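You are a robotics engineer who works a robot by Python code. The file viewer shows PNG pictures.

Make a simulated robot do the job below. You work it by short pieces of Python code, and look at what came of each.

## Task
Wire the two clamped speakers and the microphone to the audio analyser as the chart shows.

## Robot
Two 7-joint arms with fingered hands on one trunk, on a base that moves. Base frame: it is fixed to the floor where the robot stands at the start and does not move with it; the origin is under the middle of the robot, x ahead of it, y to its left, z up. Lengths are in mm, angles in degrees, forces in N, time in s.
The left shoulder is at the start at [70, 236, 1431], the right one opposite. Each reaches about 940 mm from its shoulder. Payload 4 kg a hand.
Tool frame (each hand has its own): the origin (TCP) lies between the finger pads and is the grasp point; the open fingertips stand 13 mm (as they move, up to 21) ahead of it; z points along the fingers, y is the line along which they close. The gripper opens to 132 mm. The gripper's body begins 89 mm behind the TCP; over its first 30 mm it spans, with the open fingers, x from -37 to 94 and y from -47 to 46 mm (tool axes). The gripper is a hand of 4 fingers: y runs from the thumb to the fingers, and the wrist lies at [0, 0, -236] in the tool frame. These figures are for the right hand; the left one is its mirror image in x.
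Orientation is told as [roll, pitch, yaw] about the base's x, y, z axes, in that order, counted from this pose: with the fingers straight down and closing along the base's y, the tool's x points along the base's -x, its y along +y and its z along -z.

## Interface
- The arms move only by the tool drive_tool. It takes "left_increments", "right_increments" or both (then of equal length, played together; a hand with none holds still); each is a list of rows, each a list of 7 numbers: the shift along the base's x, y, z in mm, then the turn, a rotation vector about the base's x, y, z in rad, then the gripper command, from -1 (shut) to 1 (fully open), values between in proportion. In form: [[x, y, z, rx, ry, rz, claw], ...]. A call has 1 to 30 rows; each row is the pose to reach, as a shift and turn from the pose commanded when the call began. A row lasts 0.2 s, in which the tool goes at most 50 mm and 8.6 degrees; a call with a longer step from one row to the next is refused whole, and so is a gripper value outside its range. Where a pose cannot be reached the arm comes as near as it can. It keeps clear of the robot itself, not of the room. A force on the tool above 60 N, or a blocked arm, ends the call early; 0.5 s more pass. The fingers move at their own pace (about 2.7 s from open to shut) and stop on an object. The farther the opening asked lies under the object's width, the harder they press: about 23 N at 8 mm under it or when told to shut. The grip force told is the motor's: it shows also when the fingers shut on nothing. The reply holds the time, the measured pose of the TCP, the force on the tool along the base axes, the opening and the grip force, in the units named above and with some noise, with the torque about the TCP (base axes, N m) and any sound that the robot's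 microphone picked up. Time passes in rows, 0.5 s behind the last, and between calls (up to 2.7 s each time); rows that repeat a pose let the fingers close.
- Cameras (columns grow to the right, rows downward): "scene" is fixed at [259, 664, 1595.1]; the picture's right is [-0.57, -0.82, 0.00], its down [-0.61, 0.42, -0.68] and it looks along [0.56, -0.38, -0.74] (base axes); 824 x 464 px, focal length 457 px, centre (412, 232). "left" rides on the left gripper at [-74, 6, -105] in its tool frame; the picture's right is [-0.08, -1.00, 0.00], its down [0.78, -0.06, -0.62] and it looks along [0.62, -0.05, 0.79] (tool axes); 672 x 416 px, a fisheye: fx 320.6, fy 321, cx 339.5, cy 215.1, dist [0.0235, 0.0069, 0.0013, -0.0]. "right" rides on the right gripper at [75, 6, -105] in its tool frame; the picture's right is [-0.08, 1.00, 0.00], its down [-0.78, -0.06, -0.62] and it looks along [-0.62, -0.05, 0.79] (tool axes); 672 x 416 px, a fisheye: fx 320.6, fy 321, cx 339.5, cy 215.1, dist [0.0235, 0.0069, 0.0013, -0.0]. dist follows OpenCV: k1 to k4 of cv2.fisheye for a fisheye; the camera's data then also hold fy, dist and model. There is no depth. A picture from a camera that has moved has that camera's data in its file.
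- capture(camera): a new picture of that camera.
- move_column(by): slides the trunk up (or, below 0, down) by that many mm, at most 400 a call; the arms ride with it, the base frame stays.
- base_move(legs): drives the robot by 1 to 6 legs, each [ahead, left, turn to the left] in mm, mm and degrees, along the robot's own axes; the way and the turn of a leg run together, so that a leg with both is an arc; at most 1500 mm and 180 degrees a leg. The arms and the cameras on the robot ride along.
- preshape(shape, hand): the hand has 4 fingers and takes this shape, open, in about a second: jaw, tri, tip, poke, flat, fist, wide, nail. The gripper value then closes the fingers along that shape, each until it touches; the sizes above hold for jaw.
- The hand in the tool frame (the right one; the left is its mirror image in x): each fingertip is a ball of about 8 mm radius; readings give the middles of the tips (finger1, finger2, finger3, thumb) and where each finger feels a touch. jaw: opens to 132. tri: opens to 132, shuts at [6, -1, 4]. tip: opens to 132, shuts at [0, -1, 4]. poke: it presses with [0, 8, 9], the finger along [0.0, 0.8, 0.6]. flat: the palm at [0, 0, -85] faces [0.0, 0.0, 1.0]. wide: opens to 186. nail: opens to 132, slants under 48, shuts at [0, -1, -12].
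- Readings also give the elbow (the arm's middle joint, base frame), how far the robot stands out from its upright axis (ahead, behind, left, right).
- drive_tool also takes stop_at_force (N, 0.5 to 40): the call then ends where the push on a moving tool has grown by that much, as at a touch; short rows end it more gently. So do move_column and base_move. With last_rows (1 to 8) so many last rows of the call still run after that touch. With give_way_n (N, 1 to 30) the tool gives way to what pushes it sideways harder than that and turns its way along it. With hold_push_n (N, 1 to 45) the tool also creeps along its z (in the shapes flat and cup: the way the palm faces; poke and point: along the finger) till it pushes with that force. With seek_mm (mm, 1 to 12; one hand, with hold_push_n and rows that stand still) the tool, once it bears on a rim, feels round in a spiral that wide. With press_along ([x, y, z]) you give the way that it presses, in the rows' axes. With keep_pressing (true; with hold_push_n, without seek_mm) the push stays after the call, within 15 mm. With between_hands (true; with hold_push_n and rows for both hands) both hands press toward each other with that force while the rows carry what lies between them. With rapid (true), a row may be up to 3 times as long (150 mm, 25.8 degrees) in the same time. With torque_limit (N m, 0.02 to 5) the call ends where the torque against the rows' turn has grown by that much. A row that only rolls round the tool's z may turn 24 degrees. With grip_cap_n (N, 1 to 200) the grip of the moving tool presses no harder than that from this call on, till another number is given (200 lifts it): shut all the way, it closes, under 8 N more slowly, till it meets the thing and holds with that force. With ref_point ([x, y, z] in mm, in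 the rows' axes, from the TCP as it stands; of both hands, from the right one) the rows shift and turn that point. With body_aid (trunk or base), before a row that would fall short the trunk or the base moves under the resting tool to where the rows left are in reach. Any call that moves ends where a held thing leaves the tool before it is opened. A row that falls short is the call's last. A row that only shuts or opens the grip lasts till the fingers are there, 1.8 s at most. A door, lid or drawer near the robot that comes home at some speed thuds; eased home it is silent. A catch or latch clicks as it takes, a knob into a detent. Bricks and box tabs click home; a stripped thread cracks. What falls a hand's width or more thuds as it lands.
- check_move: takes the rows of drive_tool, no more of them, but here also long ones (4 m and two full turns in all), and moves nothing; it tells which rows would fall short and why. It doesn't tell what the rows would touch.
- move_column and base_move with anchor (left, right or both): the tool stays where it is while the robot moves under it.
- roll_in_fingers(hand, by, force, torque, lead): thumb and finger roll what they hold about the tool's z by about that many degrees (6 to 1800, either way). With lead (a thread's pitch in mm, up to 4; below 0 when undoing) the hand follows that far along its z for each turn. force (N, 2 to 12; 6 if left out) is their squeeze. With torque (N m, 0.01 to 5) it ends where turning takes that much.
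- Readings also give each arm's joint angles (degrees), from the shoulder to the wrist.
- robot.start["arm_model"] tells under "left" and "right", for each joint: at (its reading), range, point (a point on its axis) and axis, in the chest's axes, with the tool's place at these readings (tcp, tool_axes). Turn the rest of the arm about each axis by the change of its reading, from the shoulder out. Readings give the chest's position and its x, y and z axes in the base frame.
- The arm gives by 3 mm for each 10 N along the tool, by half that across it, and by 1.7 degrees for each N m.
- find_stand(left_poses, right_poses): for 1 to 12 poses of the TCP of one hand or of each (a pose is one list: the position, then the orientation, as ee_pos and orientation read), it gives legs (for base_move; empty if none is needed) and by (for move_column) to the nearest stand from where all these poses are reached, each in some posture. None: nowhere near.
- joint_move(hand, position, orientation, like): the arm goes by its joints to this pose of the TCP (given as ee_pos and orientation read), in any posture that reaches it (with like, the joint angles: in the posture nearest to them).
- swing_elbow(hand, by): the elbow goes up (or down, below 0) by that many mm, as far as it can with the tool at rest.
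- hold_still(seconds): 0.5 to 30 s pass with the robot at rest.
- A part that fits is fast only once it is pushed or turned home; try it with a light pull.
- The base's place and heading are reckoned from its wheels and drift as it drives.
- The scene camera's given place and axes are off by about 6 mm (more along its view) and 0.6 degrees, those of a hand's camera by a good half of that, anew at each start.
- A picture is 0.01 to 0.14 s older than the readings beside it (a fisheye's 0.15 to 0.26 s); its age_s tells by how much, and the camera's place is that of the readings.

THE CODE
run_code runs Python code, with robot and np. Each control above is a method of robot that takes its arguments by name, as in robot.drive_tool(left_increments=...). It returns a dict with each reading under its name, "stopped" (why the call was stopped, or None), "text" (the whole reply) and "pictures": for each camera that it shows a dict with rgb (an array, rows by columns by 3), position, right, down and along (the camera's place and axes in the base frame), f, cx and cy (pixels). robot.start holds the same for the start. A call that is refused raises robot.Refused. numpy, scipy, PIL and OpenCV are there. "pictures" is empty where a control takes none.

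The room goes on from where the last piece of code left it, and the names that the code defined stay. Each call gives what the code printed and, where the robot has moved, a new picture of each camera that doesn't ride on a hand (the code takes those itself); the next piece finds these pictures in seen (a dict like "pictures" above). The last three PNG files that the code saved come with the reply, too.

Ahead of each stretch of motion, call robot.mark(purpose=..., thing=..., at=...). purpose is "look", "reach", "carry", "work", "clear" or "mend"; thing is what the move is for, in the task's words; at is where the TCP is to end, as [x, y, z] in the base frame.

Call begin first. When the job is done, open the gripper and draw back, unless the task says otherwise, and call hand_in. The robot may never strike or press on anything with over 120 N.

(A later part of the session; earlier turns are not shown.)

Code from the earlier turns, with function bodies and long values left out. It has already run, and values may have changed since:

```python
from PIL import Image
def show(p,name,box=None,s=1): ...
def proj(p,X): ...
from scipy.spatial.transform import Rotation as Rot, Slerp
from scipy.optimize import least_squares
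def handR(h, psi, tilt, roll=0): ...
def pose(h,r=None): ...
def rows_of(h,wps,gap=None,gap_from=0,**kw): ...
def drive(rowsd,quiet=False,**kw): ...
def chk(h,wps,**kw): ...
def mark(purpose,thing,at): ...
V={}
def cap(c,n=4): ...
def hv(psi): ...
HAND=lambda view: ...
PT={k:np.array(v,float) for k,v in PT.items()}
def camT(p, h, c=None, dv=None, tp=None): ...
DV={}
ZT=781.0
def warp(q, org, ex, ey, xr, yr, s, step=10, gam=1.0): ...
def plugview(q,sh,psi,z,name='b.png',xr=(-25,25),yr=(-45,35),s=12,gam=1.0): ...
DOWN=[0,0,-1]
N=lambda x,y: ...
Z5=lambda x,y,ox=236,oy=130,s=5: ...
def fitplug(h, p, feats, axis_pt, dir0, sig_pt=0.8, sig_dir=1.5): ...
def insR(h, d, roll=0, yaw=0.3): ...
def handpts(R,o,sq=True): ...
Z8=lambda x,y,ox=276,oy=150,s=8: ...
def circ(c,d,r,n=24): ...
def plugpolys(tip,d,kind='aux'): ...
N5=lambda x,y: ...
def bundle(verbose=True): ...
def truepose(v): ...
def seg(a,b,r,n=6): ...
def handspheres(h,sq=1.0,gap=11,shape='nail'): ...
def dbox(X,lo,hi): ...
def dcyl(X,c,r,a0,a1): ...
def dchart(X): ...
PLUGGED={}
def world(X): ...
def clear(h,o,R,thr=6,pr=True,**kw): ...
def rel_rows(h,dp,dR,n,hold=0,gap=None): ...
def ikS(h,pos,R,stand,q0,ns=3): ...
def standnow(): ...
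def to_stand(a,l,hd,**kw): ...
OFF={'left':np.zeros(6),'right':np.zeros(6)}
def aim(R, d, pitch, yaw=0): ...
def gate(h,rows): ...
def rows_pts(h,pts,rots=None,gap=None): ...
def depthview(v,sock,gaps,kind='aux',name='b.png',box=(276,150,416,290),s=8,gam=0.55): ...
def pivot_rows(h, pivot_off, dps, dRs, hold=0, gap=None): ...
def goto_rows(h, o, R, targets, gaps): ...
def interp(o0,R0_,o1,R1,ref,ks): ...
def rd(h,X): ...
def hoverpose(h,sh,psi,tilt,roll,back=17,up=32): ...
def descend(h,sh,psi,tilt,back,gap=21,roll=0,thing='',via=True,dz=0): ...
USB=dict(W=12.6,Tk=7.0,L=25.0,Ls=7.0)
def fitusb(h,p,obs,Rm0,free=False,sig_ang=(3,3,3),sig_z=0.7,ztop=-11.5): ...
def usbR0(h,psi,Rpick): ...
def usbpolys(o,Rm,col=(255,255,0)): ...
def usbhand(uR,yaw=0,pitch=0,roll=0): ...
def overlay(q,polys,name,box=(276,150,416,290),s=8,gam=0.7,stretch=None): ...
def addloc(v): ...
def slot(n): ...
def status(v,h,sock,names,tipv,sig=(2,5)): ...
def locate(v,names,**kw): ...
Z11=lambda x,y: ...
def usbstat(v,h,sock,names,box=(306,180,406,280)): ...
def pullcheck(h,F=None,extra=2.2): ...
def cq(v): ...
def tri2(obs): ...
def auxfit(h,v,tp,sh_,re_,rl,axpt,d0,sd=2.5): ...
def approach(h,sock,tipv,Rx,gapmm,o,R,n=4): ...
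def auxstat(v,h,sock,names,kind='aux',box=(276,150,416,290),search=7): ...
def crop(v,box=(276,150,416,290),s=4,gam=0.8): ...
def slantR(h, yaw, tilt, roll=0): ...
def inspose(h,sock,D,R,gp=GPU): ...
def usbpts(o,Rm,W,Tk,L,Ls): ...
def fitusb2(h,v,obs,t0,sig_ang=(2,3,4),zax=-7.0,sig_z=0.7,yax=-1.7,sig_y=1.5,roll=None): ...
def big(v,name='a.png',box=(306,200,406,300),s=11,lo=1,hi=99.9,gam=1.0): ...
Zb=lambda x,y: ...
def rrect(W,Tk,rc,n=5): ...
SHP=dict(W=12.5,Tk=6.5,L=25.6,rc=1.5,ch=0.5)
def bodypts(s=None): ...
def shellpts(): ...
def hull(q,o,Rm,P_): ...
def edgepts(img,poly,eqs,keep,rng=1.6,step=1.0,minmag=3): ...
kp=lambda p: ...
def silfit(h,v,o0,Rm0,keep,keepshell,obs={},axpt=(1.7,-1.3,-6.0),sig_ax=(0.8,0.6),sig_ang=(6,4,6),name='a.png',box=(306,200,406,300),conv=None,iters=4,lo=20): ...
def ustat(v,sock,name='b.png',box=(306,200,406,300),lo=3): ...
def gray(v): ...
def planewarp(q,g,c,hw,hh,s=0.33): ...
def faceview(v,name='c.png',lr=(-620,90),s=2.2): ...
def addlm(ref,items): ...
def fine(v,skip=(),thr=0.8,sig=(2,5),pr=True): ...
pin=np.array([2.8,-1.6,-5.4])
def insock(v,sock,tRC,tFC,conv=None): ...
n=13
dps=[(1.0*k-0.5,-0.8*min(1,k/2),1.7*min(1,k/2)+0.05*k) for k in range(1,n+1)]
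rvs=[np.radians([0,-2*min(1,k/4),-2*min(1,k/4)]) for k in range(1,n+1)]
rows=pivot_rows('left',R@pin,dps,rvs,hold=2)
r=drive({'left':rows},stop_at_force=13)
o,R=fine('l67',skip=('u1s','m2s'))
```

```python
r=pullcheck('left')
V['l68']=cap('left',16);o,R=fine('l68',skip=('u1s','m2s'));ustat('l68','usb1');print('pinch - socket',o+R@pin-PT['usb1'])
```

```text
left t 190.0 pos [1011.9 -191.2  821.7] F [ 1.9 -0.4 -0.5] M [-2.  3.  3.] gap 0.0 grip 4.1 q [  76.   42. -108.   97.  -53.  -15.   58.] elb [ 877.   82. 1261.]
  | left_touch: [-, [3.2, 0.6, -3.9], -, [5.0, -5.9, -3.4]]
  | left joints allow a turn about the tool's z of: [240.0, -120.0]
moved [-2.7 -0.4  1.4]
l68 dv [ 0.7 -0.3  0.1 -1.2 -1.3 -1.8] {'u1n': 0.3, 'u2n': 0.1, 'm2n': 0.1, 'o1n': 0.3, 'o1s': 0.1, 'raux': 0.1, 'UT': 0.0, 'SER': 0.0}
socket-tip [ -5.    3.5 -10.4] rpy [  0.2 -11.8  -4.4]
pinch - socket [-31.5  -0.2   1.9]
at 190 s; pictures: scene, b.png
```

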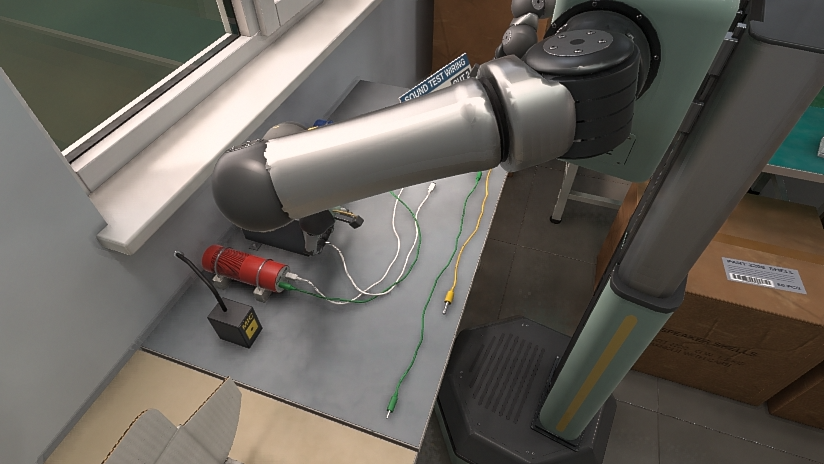

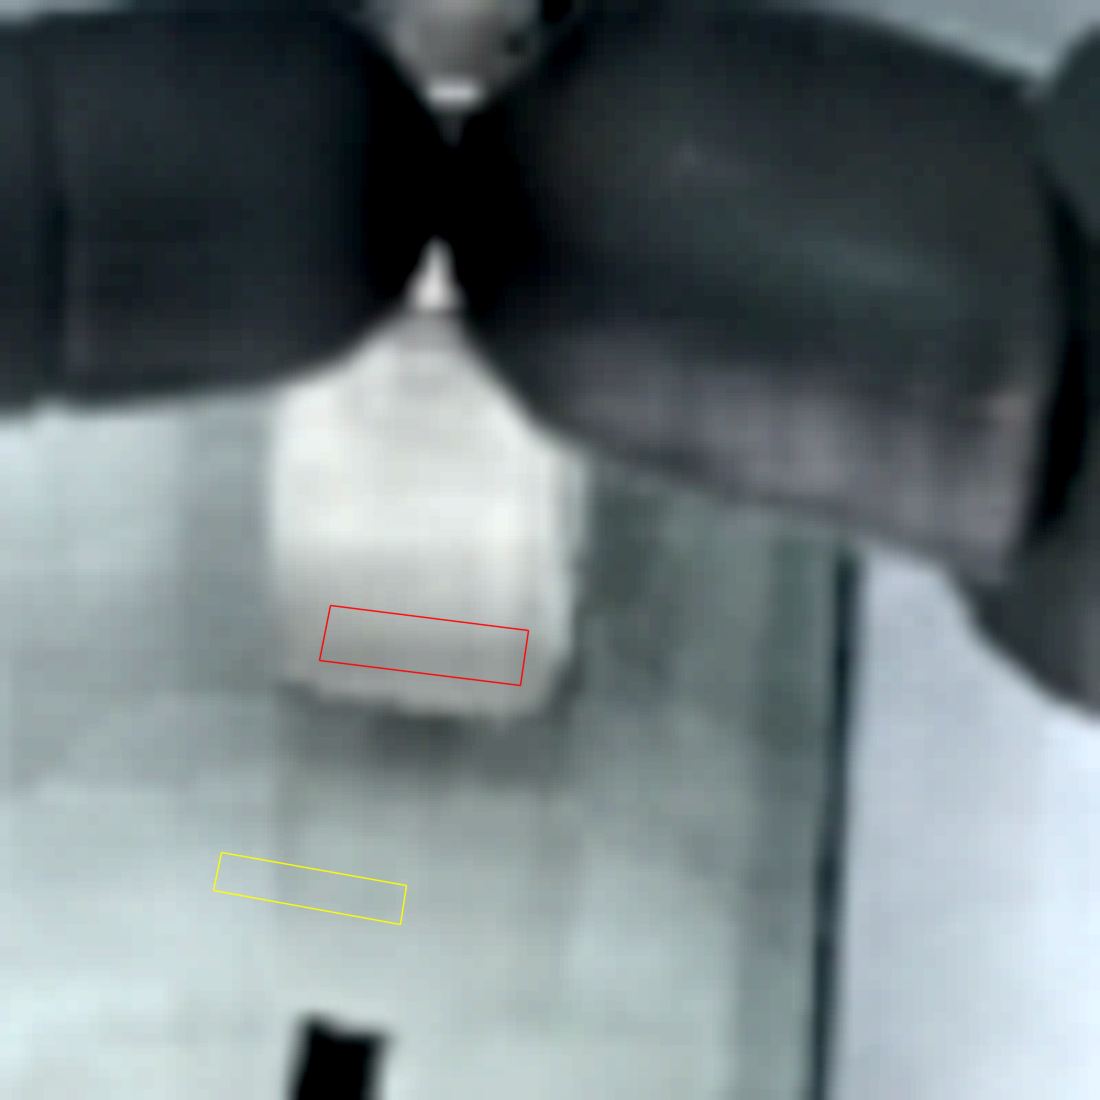

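```python
PLUGGED['usb1']=(6.3,25.6)
V['r10']=cap('right',8);q=camT(V['r10'],'right',dv=OFF['right'])
Image.fromarray(warp(q,[0,0,ZT+3],[0,-1,0],[1,0,0],(250,600),(780,1040),3.5,20)).save('a.png')
sh=(917,-495);hp,Rh=hoverpose('left',sh,-90,8,-2.3,26,32)
p0,R0_=pose('left')
sl=Slerp([0,1],Rot.from_matrix([R0_,Rh]))
wps=[(p0+[-18,0,32],R0_),(np.array([935,-330,875.]),sl(0.55).as_matrix()),(hp+[0,8,25],sl(0.97).as_matrix()),(hp,Rh)]
chk('left',wps);print(hp)
for p,R in wps: clear('left',p,R,sq=0,gap=20,thr=15)
```

```text
16 every row is in reach
left fingertips at the last pose, as now bent (base frame): [[930.0, 137.0, 810.0], [1006.0, 166.0, 821.0], [957.0, 100.0, 816.0], [1020.0, 176.0, 821.0]]
[ 914.7 -462.6  810.7]
   clear: []
   clear: []
   clear: []
   clear: []
at 190 s; pictures: scene, a.png
```

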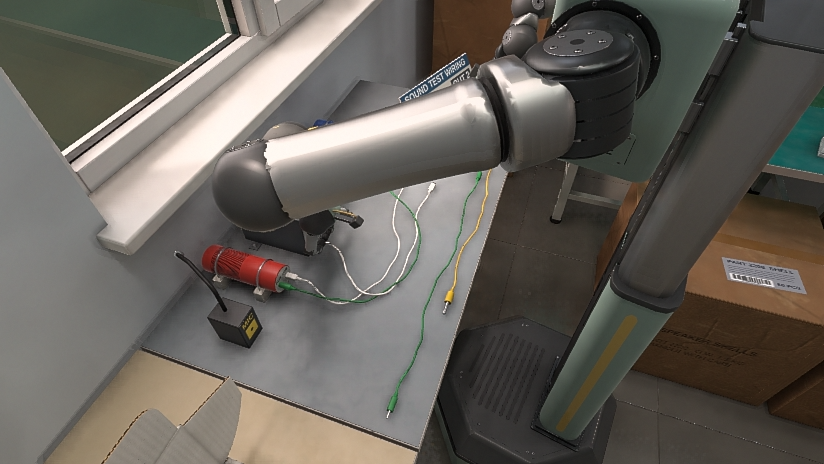

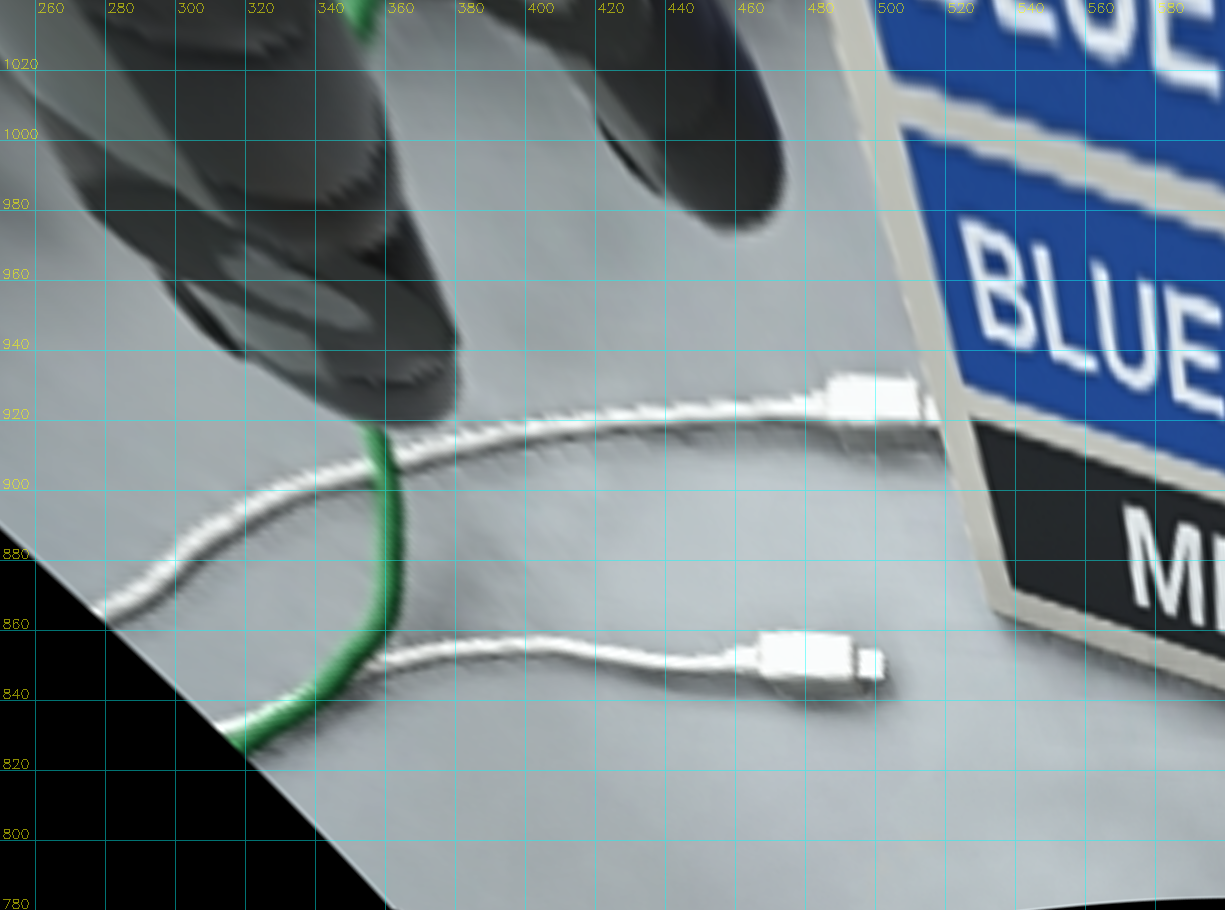

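```python
sh=(924,-513);hp,Rh=hoverpose('left',sh,-90,8,-2.3,30,32)
p0,R0_=pose('left')
mark('clear','white plug in USB 1',p0+[-12,0,22])
rows=rows_pts('left',[(1,0,0)]*2+[(0,0,3),(-5,0,11),(-12,0,22)],gap=20);r=drive({'left':rows})
mark('reach','white USB cable of the red speaker, free plug',hp)
wps=[(np.array([940,-330,875.]),sl(0.55).as_matrix()),(hp+[0,10,25],sl(0.97).as_matrix()),(hp,Rh)]
clear('left',hp,Rh,sq=0,gap=20,thr=25)
rows=rows_of('left',wps,gap=20);rows+=[rows[-1]]*2;gate('left',rows);r=drive({'left':rows})
V['l69']=cap('left',12);show(V['l69'],'a.png',s=2)
plugview(camT(V['l69'],'left',dv=OFF['left']),sh,-90,ZT+6.5,yr=(-55,25))
```

```text
left t 192.4 pos [ 999.1 -192.8  845.4] F [ 0.1 -0.4 -0.1] M [ 0. -3.  0.] gap 20.7 grip 0.1 q [  78.   44. -107.  102.  -56.  -16.   61.] elb [ 876.   94. 1270.]
  | left joints allow a turn about the tool's z of: [240.0, -120.0]
   clear: []
left t 196.3 pos [ 921.  -477.5  807.9] F [0.2 0.3 0.5] M [-0.  1.  1.] gap 20.7 grip 0.2 q [  79.   -4. -117.   74.  -54.   -1.   -2.] elb [ 906. -187. 1255.]
  | left joints allow a turn about the tool's z of: [190.0, -200.0]
at 196 s; pictures: scene, a.png, b.png
```

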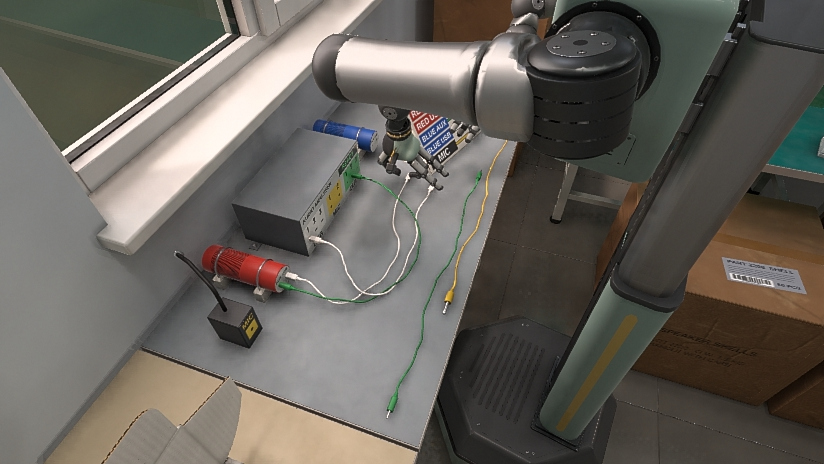

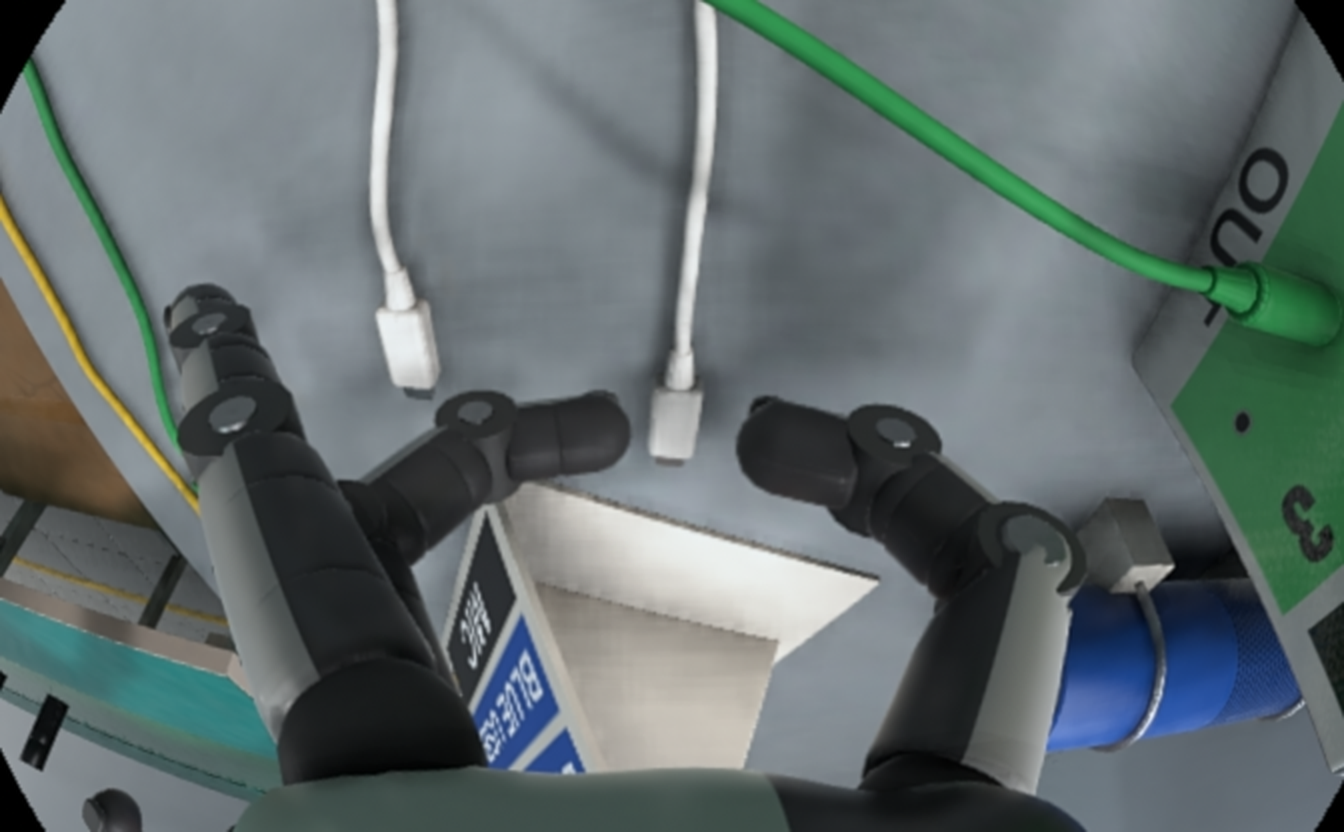

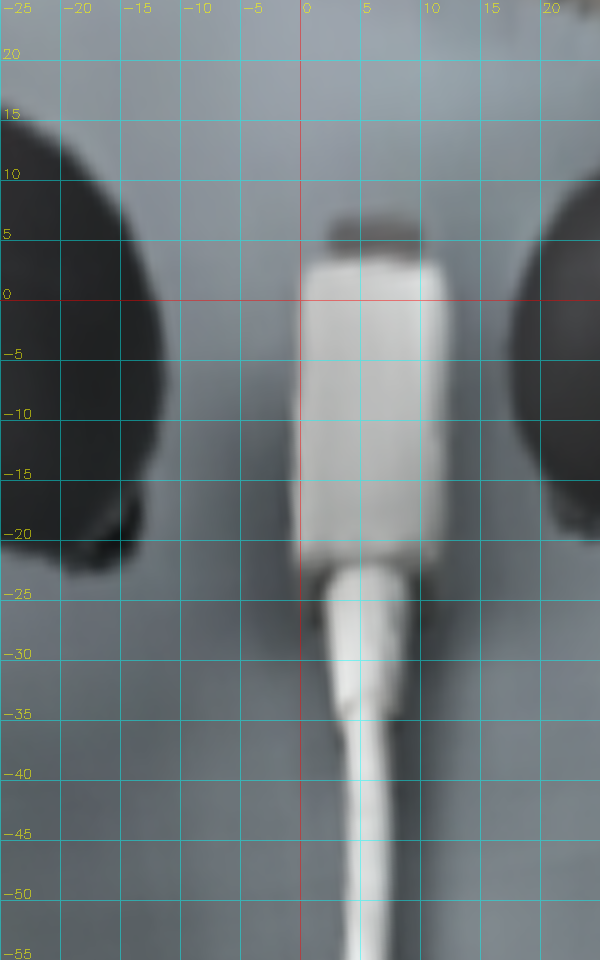

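```python
sh=(918.0,-516.4)
r=descend('left',sh,-91,8,25.6+7.3,gap=17,roll=-2.3,thing='white USB cable of the red speaker, free plug')
V['l70']=cap('left',12)
plugview(camT(V['l70'],'left',dv=OFF['left']),sh,-91,ZT+6.5,yr=(-55,25))
Image.fromarray(crop('l70',s=8)).save('a.png')
```

```text
expected [ 916.2 -483.1  778.3]
STOPPED stopped in row 11 (left hand): the force on the tool changed by as much as was asked; the commanded pose now lies on the row's line, as far along as the tool got
left t 199.2 pos [ 916.8 -482.3  777.8] F [0.9 0.6 0. ] M [6. 0. 1.] gap 17.8 grip 0.0 q [  76.   -6. -119.   69.  -52.   -1.   -4.] elb [ 891. -199. 1240.]
  | left_touch: [-, -, -, [-5.3, -11.6, -3.1]]
  | left joints allow a turn about the tool's z of: [190.0, -230.0]
  | stopped in row 11 (left hand): the force on the tool changed by as much as was asked; the commanded pose now lies on the row's line, as far along as the tool got
at 199 s; pictures: scene, b.png, a.png
```

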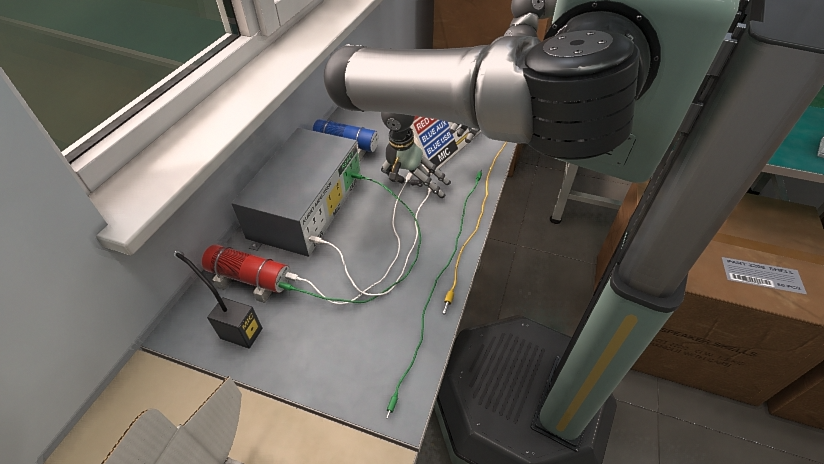

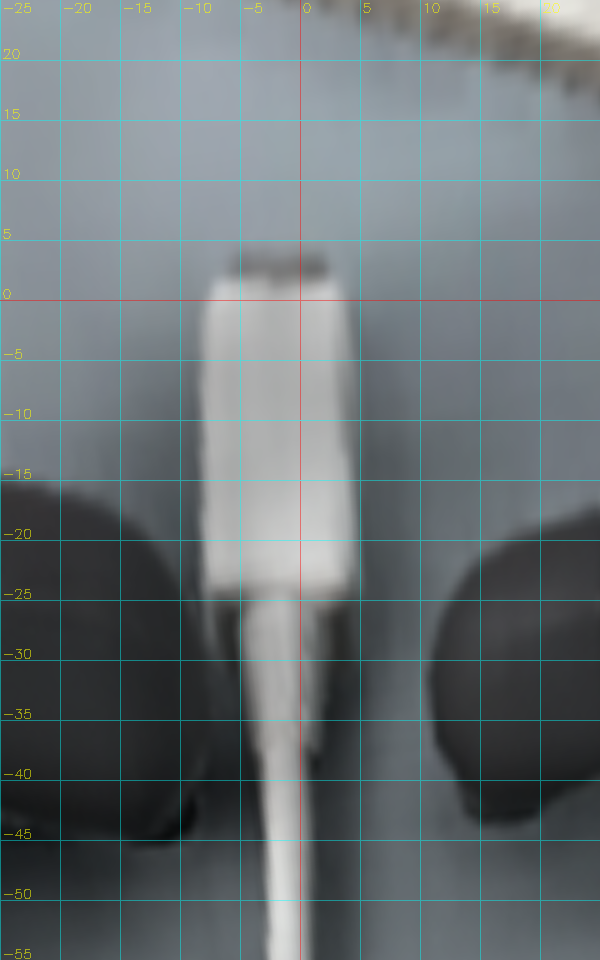

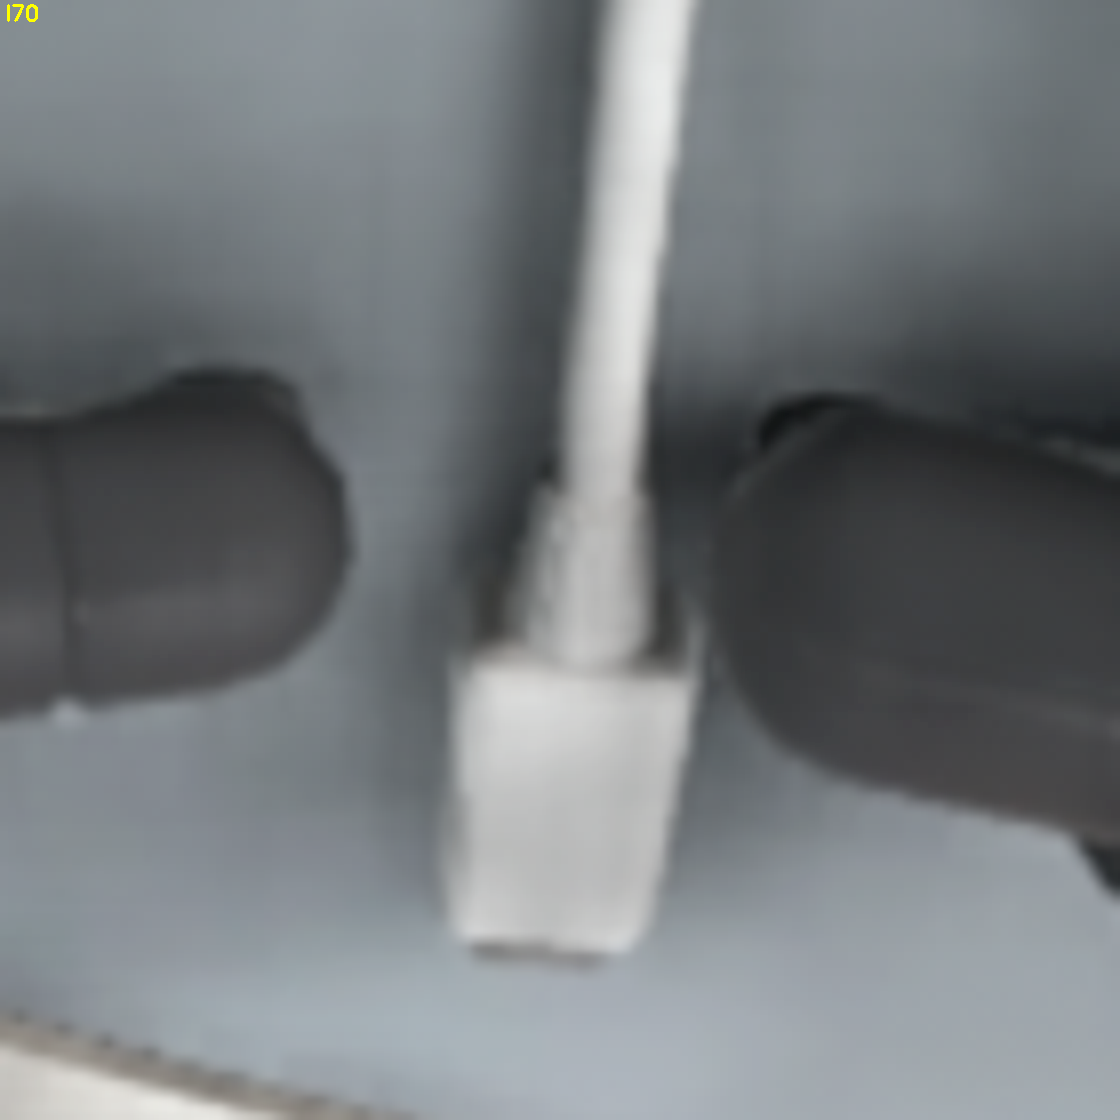

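```python
d=np.array([1.6,0,0])
rows=rows_pts('left',[d],gap=17)+rows_pts('left',[d]*5,gap=0)
r=drive({'left':rows},hold_push_n=5,press_along=DOWN,grip_cap_n=9);print(r['left_fingertips'])
V['l71']=cap('left',12)
p0=pose('left')[0]
mark('carry','white USB plug to USB 3',p0+[0,10,45])
r=drive({'left':rows_pts('left',[(0,0,6),(0,0,14),(0,2,23),(0,5,34),(0,10,46),(0,10,46)])});print(r['left_fingertips'])
V['l72']=cap('left',12)
Image.fromarray(np.hstack([crop('l71',s=6),crop('l72',s=6)])).save('a.png');show(V['l72'],'b.png',s=2)
```

```text
left t 201.7 pos [ 917.7 -481.7  776.7] F [0.2 0.5 4.1] M [ 8. 20. -1.] gap 0.6 grip 7.1 q [  76.   -6. -119.   68.  -51.   -0.   -5.] elb [ 890. -199. 1238.]
  | left_touch: [[-24.3, 97.7, -1.9], [0.0, 1.0, -7.9], -, [-0.8, -6.7, -7.0]]
  | left joints allow a turn about the tool's z of: [190.0, -230.0]
[[-23.5, 99.1, -8.4], [0.1, 5.7, -11.2], [22.6, 91.1, -2.8], [0.1, -11.6, -13.2]]
left t 203.2 pos [ 918.8 -472.4  822.2] F [ 0.4 -0.5 -0.8] M [ 2. -2.  1.] gap 0.0 grip 4.6 q [  80.   -1. -116.   77.  -55.   -2.   -2.] elb [ 908. -174. 1263.]
  | left_touch: [-, [1.4, -1.1, -7.4], -, [1.4, -5.8, -8.0]]
  | left joints allow a turn about the tool's z of: [190.0, -200.0]
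[[-23.7, 88.0, -0.7], [-0.5, 5.3, -10.6], [22.4, 85.5, 1.0], [-0.3, -11.7, -11.7]]
at 203 s; pictures: scene, a.png, b.png
```

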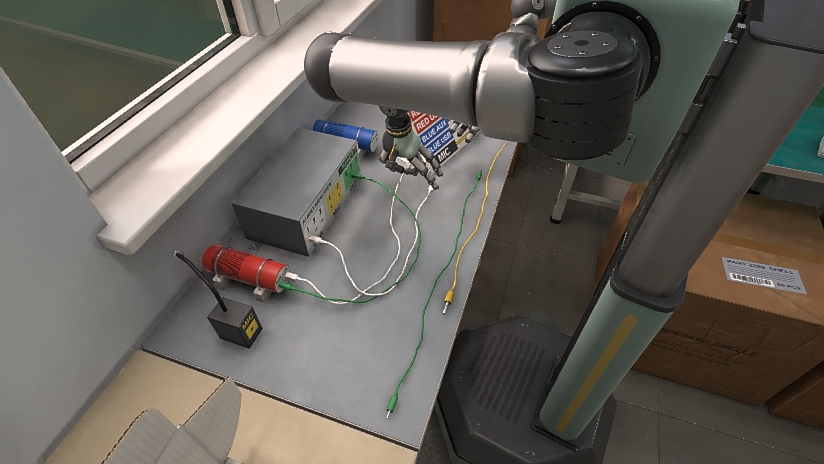

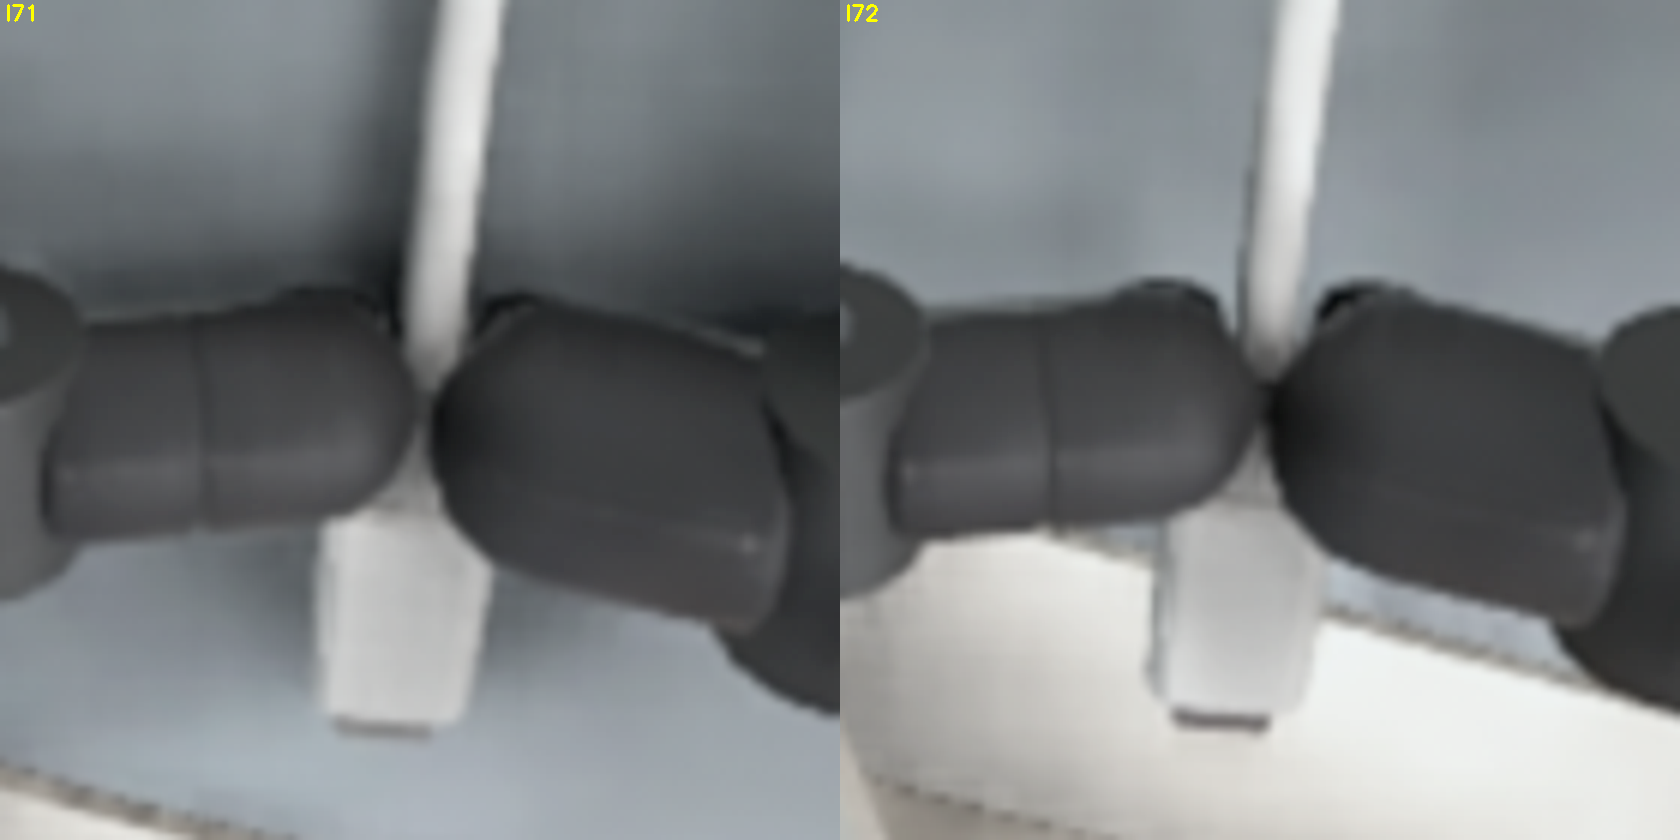

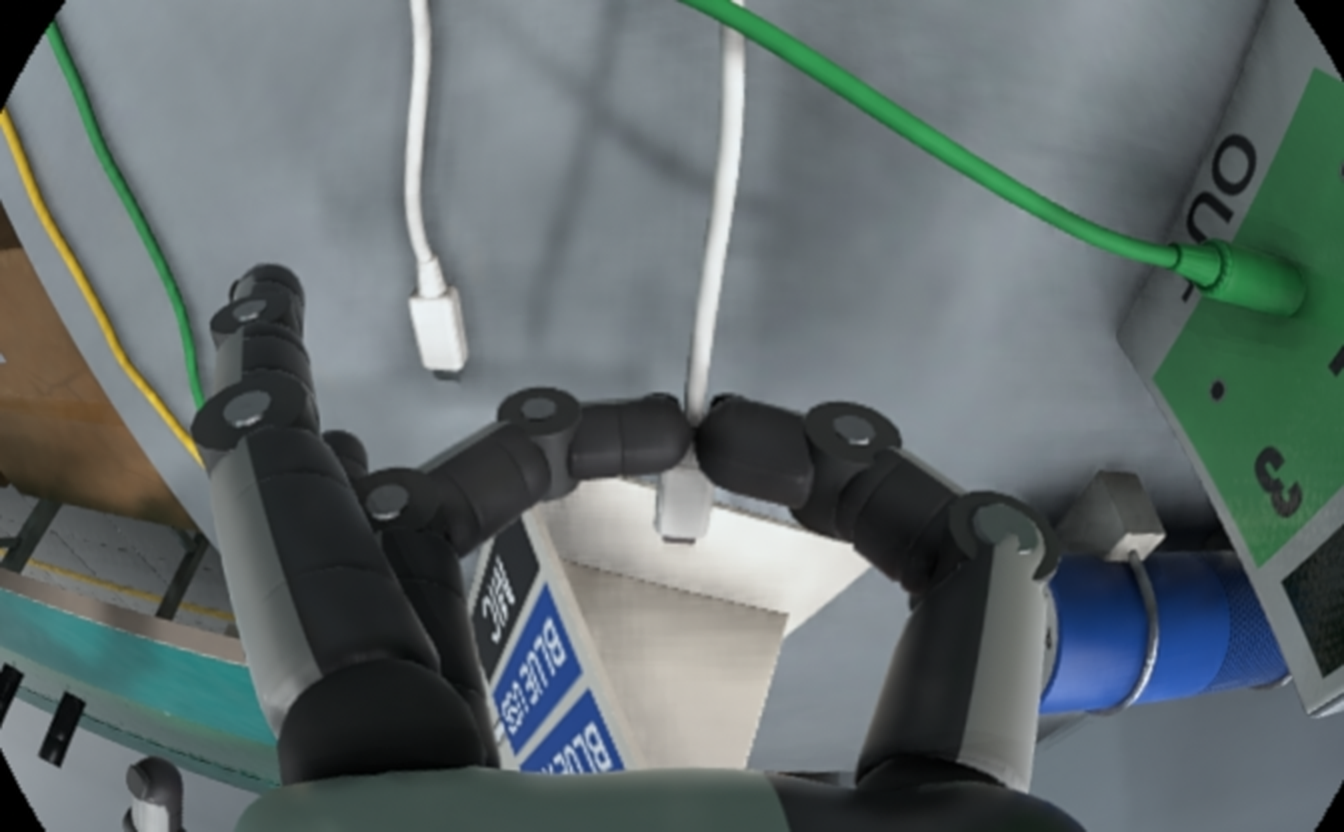

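```python
USB['Ls']=7.0
Rm0=usbR0('left',0,handR('left',0,7,-2.3))
uo,uR,utip=silfit('left','l72',np.array([33.5,-1.7,-3.5]),Rm0,kp,lambda p:True,dict(tRC=(415,365)),axpt=(1.4,-3.2,-7.4),name='c.png',lo=3)
R=usbhand(usbR0('left',0,handR('left',0,6,-2.3)));tgt=rd('left',PT['usb3']-[14,0,0]-R@utip)
for d in (0,21): clear('left',tgt+[d,0,0],R,gap=3,thr=10)
p1,R1=pose('left');sl=Slerp([0,1],Rot.from_matrix([R1,R]))
wps=[(np.array([912,-420,862.]),sl(0.2).as_matrix()),(np.array([915,-300,862.]),sl(0.75).as_matrix()),(tgt-[25,0,-12],R),(tgt,R)]
mark('carry','white USB plug to USB 3',tgt)
rows=rows_of('left',wps,vmax=24);rows+=[rows[-1]]*2;print(len(rows));gate('left',rows)
r=drive({'left':rows});print(r['left_fingertips'])
V['l73']=cap('left',30);show(V['l73'],'a.png',s=2);big('l73','b.png',lo=3)
```

```text
shoulder [33.7 -1.4 -2.3] tilt 9.0 yaw 0.4 roll -1.9 bias 0.55 n 41 21 last res [ 1.9 -0.2 -0.1  0.5 -0.1  1.1  1.   0.1]
   clear: []
   clear: [(2.1, 'spNdist', 'ana'), (4.3, 'spNprox', 'ana')]
19
left t 207.1 pos [ 991.5 -248.9  817.8] F [0.  0.  0.2] M [-2. -3. -2.] gap 0.0 grip 4.3 q [  76.   31. -107.   95.  -62.  -19.   71.] elb [ 901.   18. 1251.]
  | left_touch: [-, [2.7, -0.3, -5.2], -, [2.7, -5.1, -6.7]]
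  | left joints allow a turn about the tool's z of: [260.0, -110.0]
[[-22.5, 86.3, -1.1], [0.6, 6.4, -10.9], [23.0, 86.6, 0.2], [0.6, -11.6, -11.8]]
at 207 s; pictures: scene, c.png, a.png, b.png
```

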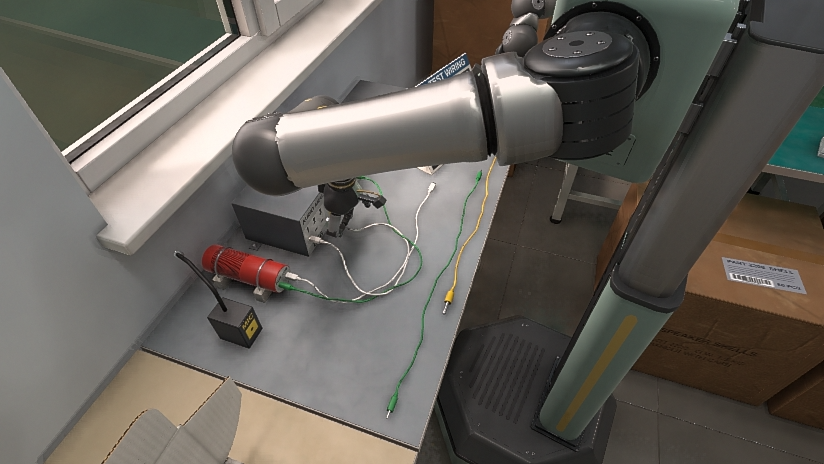

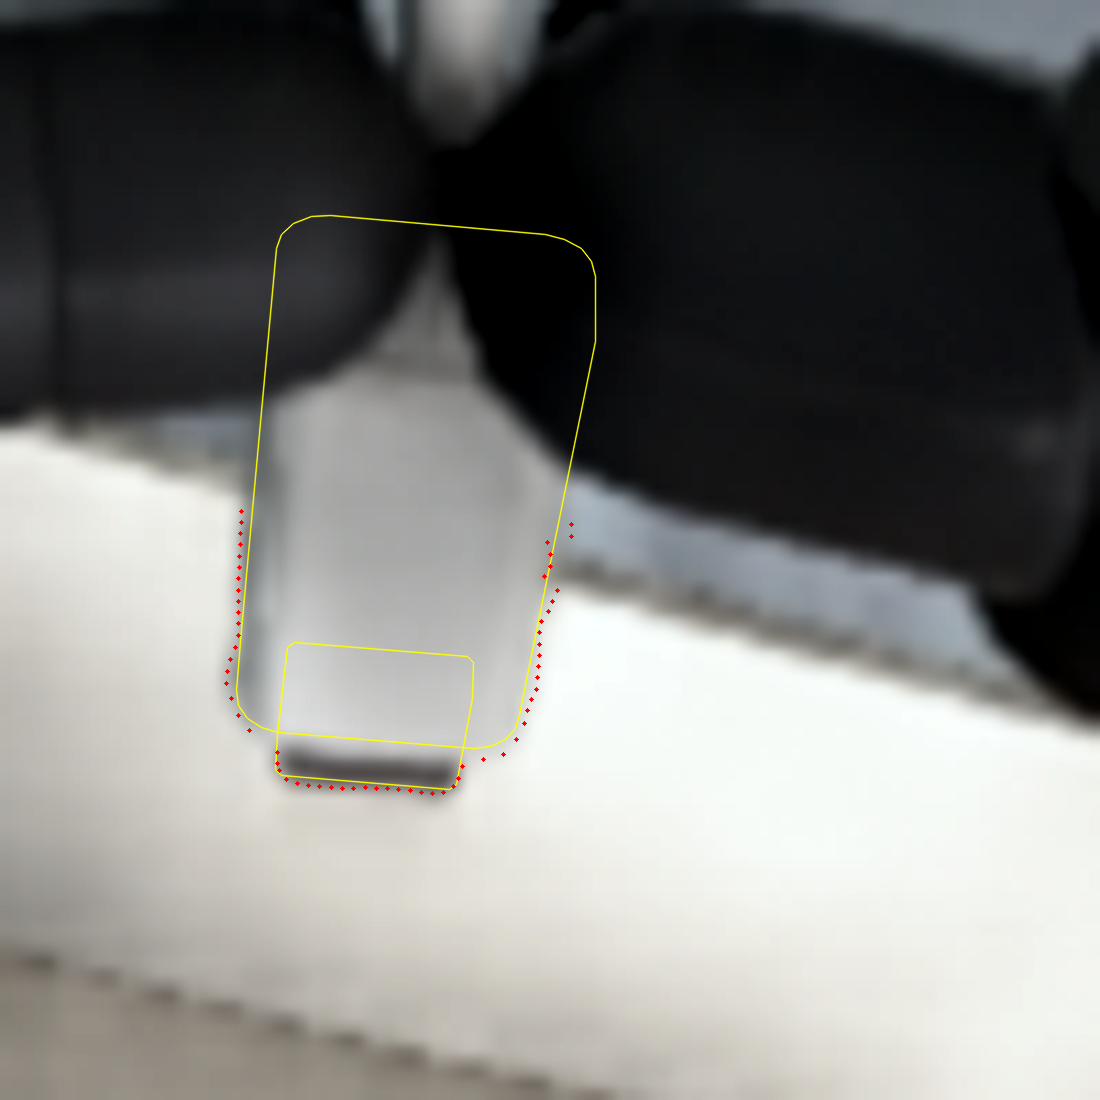

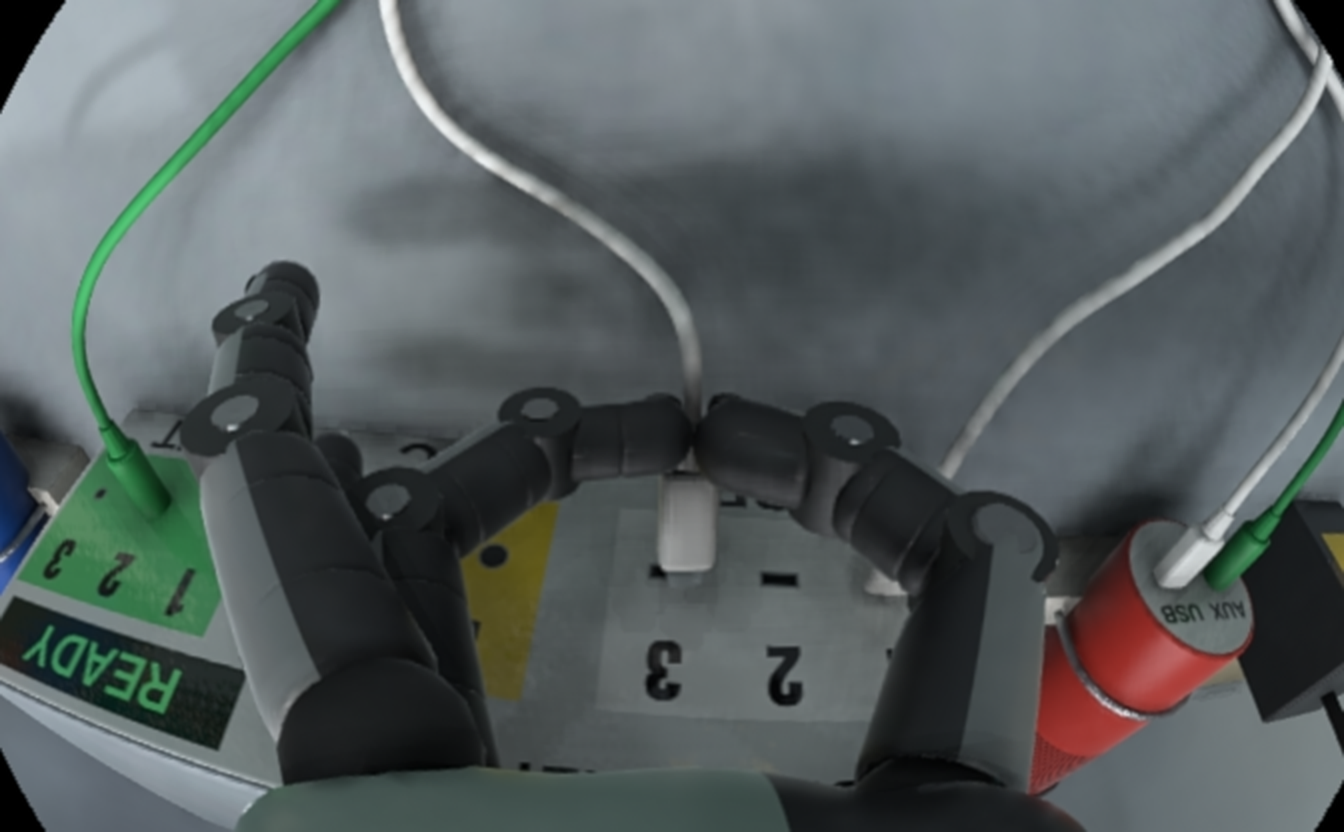

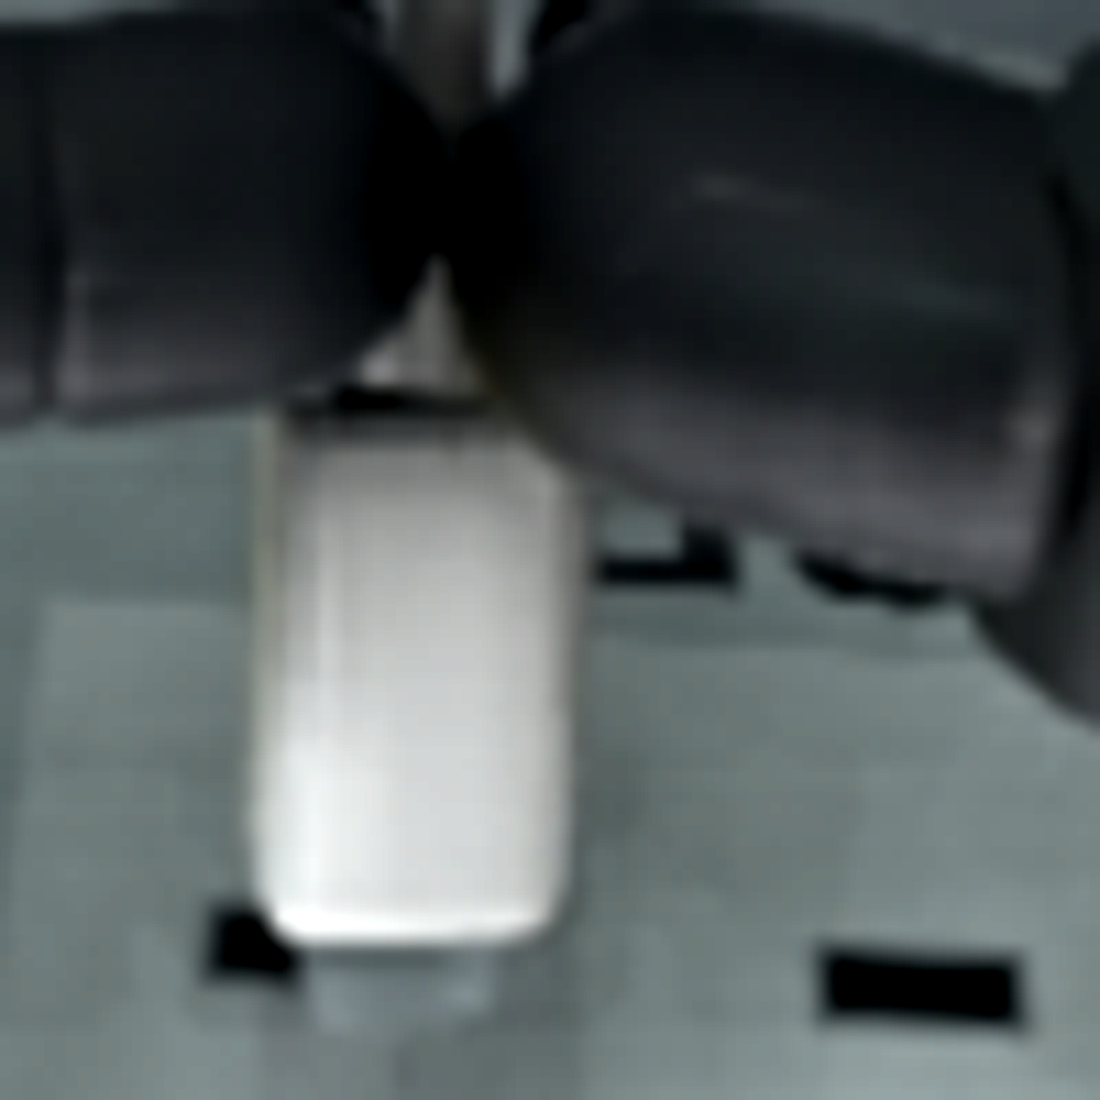

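```python
o,R=fine('l73')
bx=(306,206,406,306);Zc=lambda x,y:Z8(x,y,306,206,11)
Rm=usbR0('left',0,handR('left',0,-12,2))
b=silfit('left','l73',np.array([2.7,-2.7,-5.9])+33*Rm[:,0],Rm,kp,lambda p:False,dict(tRC=(425,412),tFC=(408,945),sh=(400,1036)),axpt=(2.7,-2.7,-5.9),name='a.png',lo=3,box=bx)
print(b[2]);big('l73','b.png',box=(306,170,406,270),lo=0,hi=70,gam=0.7);faceview('l73',lr=(-500,0),s=3)
```

```text
l73 dv [ 0.6  0.4 -0.5 -0.8 -0.5 -4.2] {'u2n': 0.1, 'u2s': 0.1, 'raux': 0.0}
shoulder [ 35.9  -2.7 -13. ] tilt -11.8 yaw -3.6 roll 6.8 bias -0.02 n 79 0 last res [ 2.6  0.3 -0.7 -0.   0.6 -0.   0.4 -0.2  0.6 -0.5  0.4 -0.6]
[ 42.7  -3.2 -14.4]
at 207 s; pictures: a.png, b.png, c.png
```

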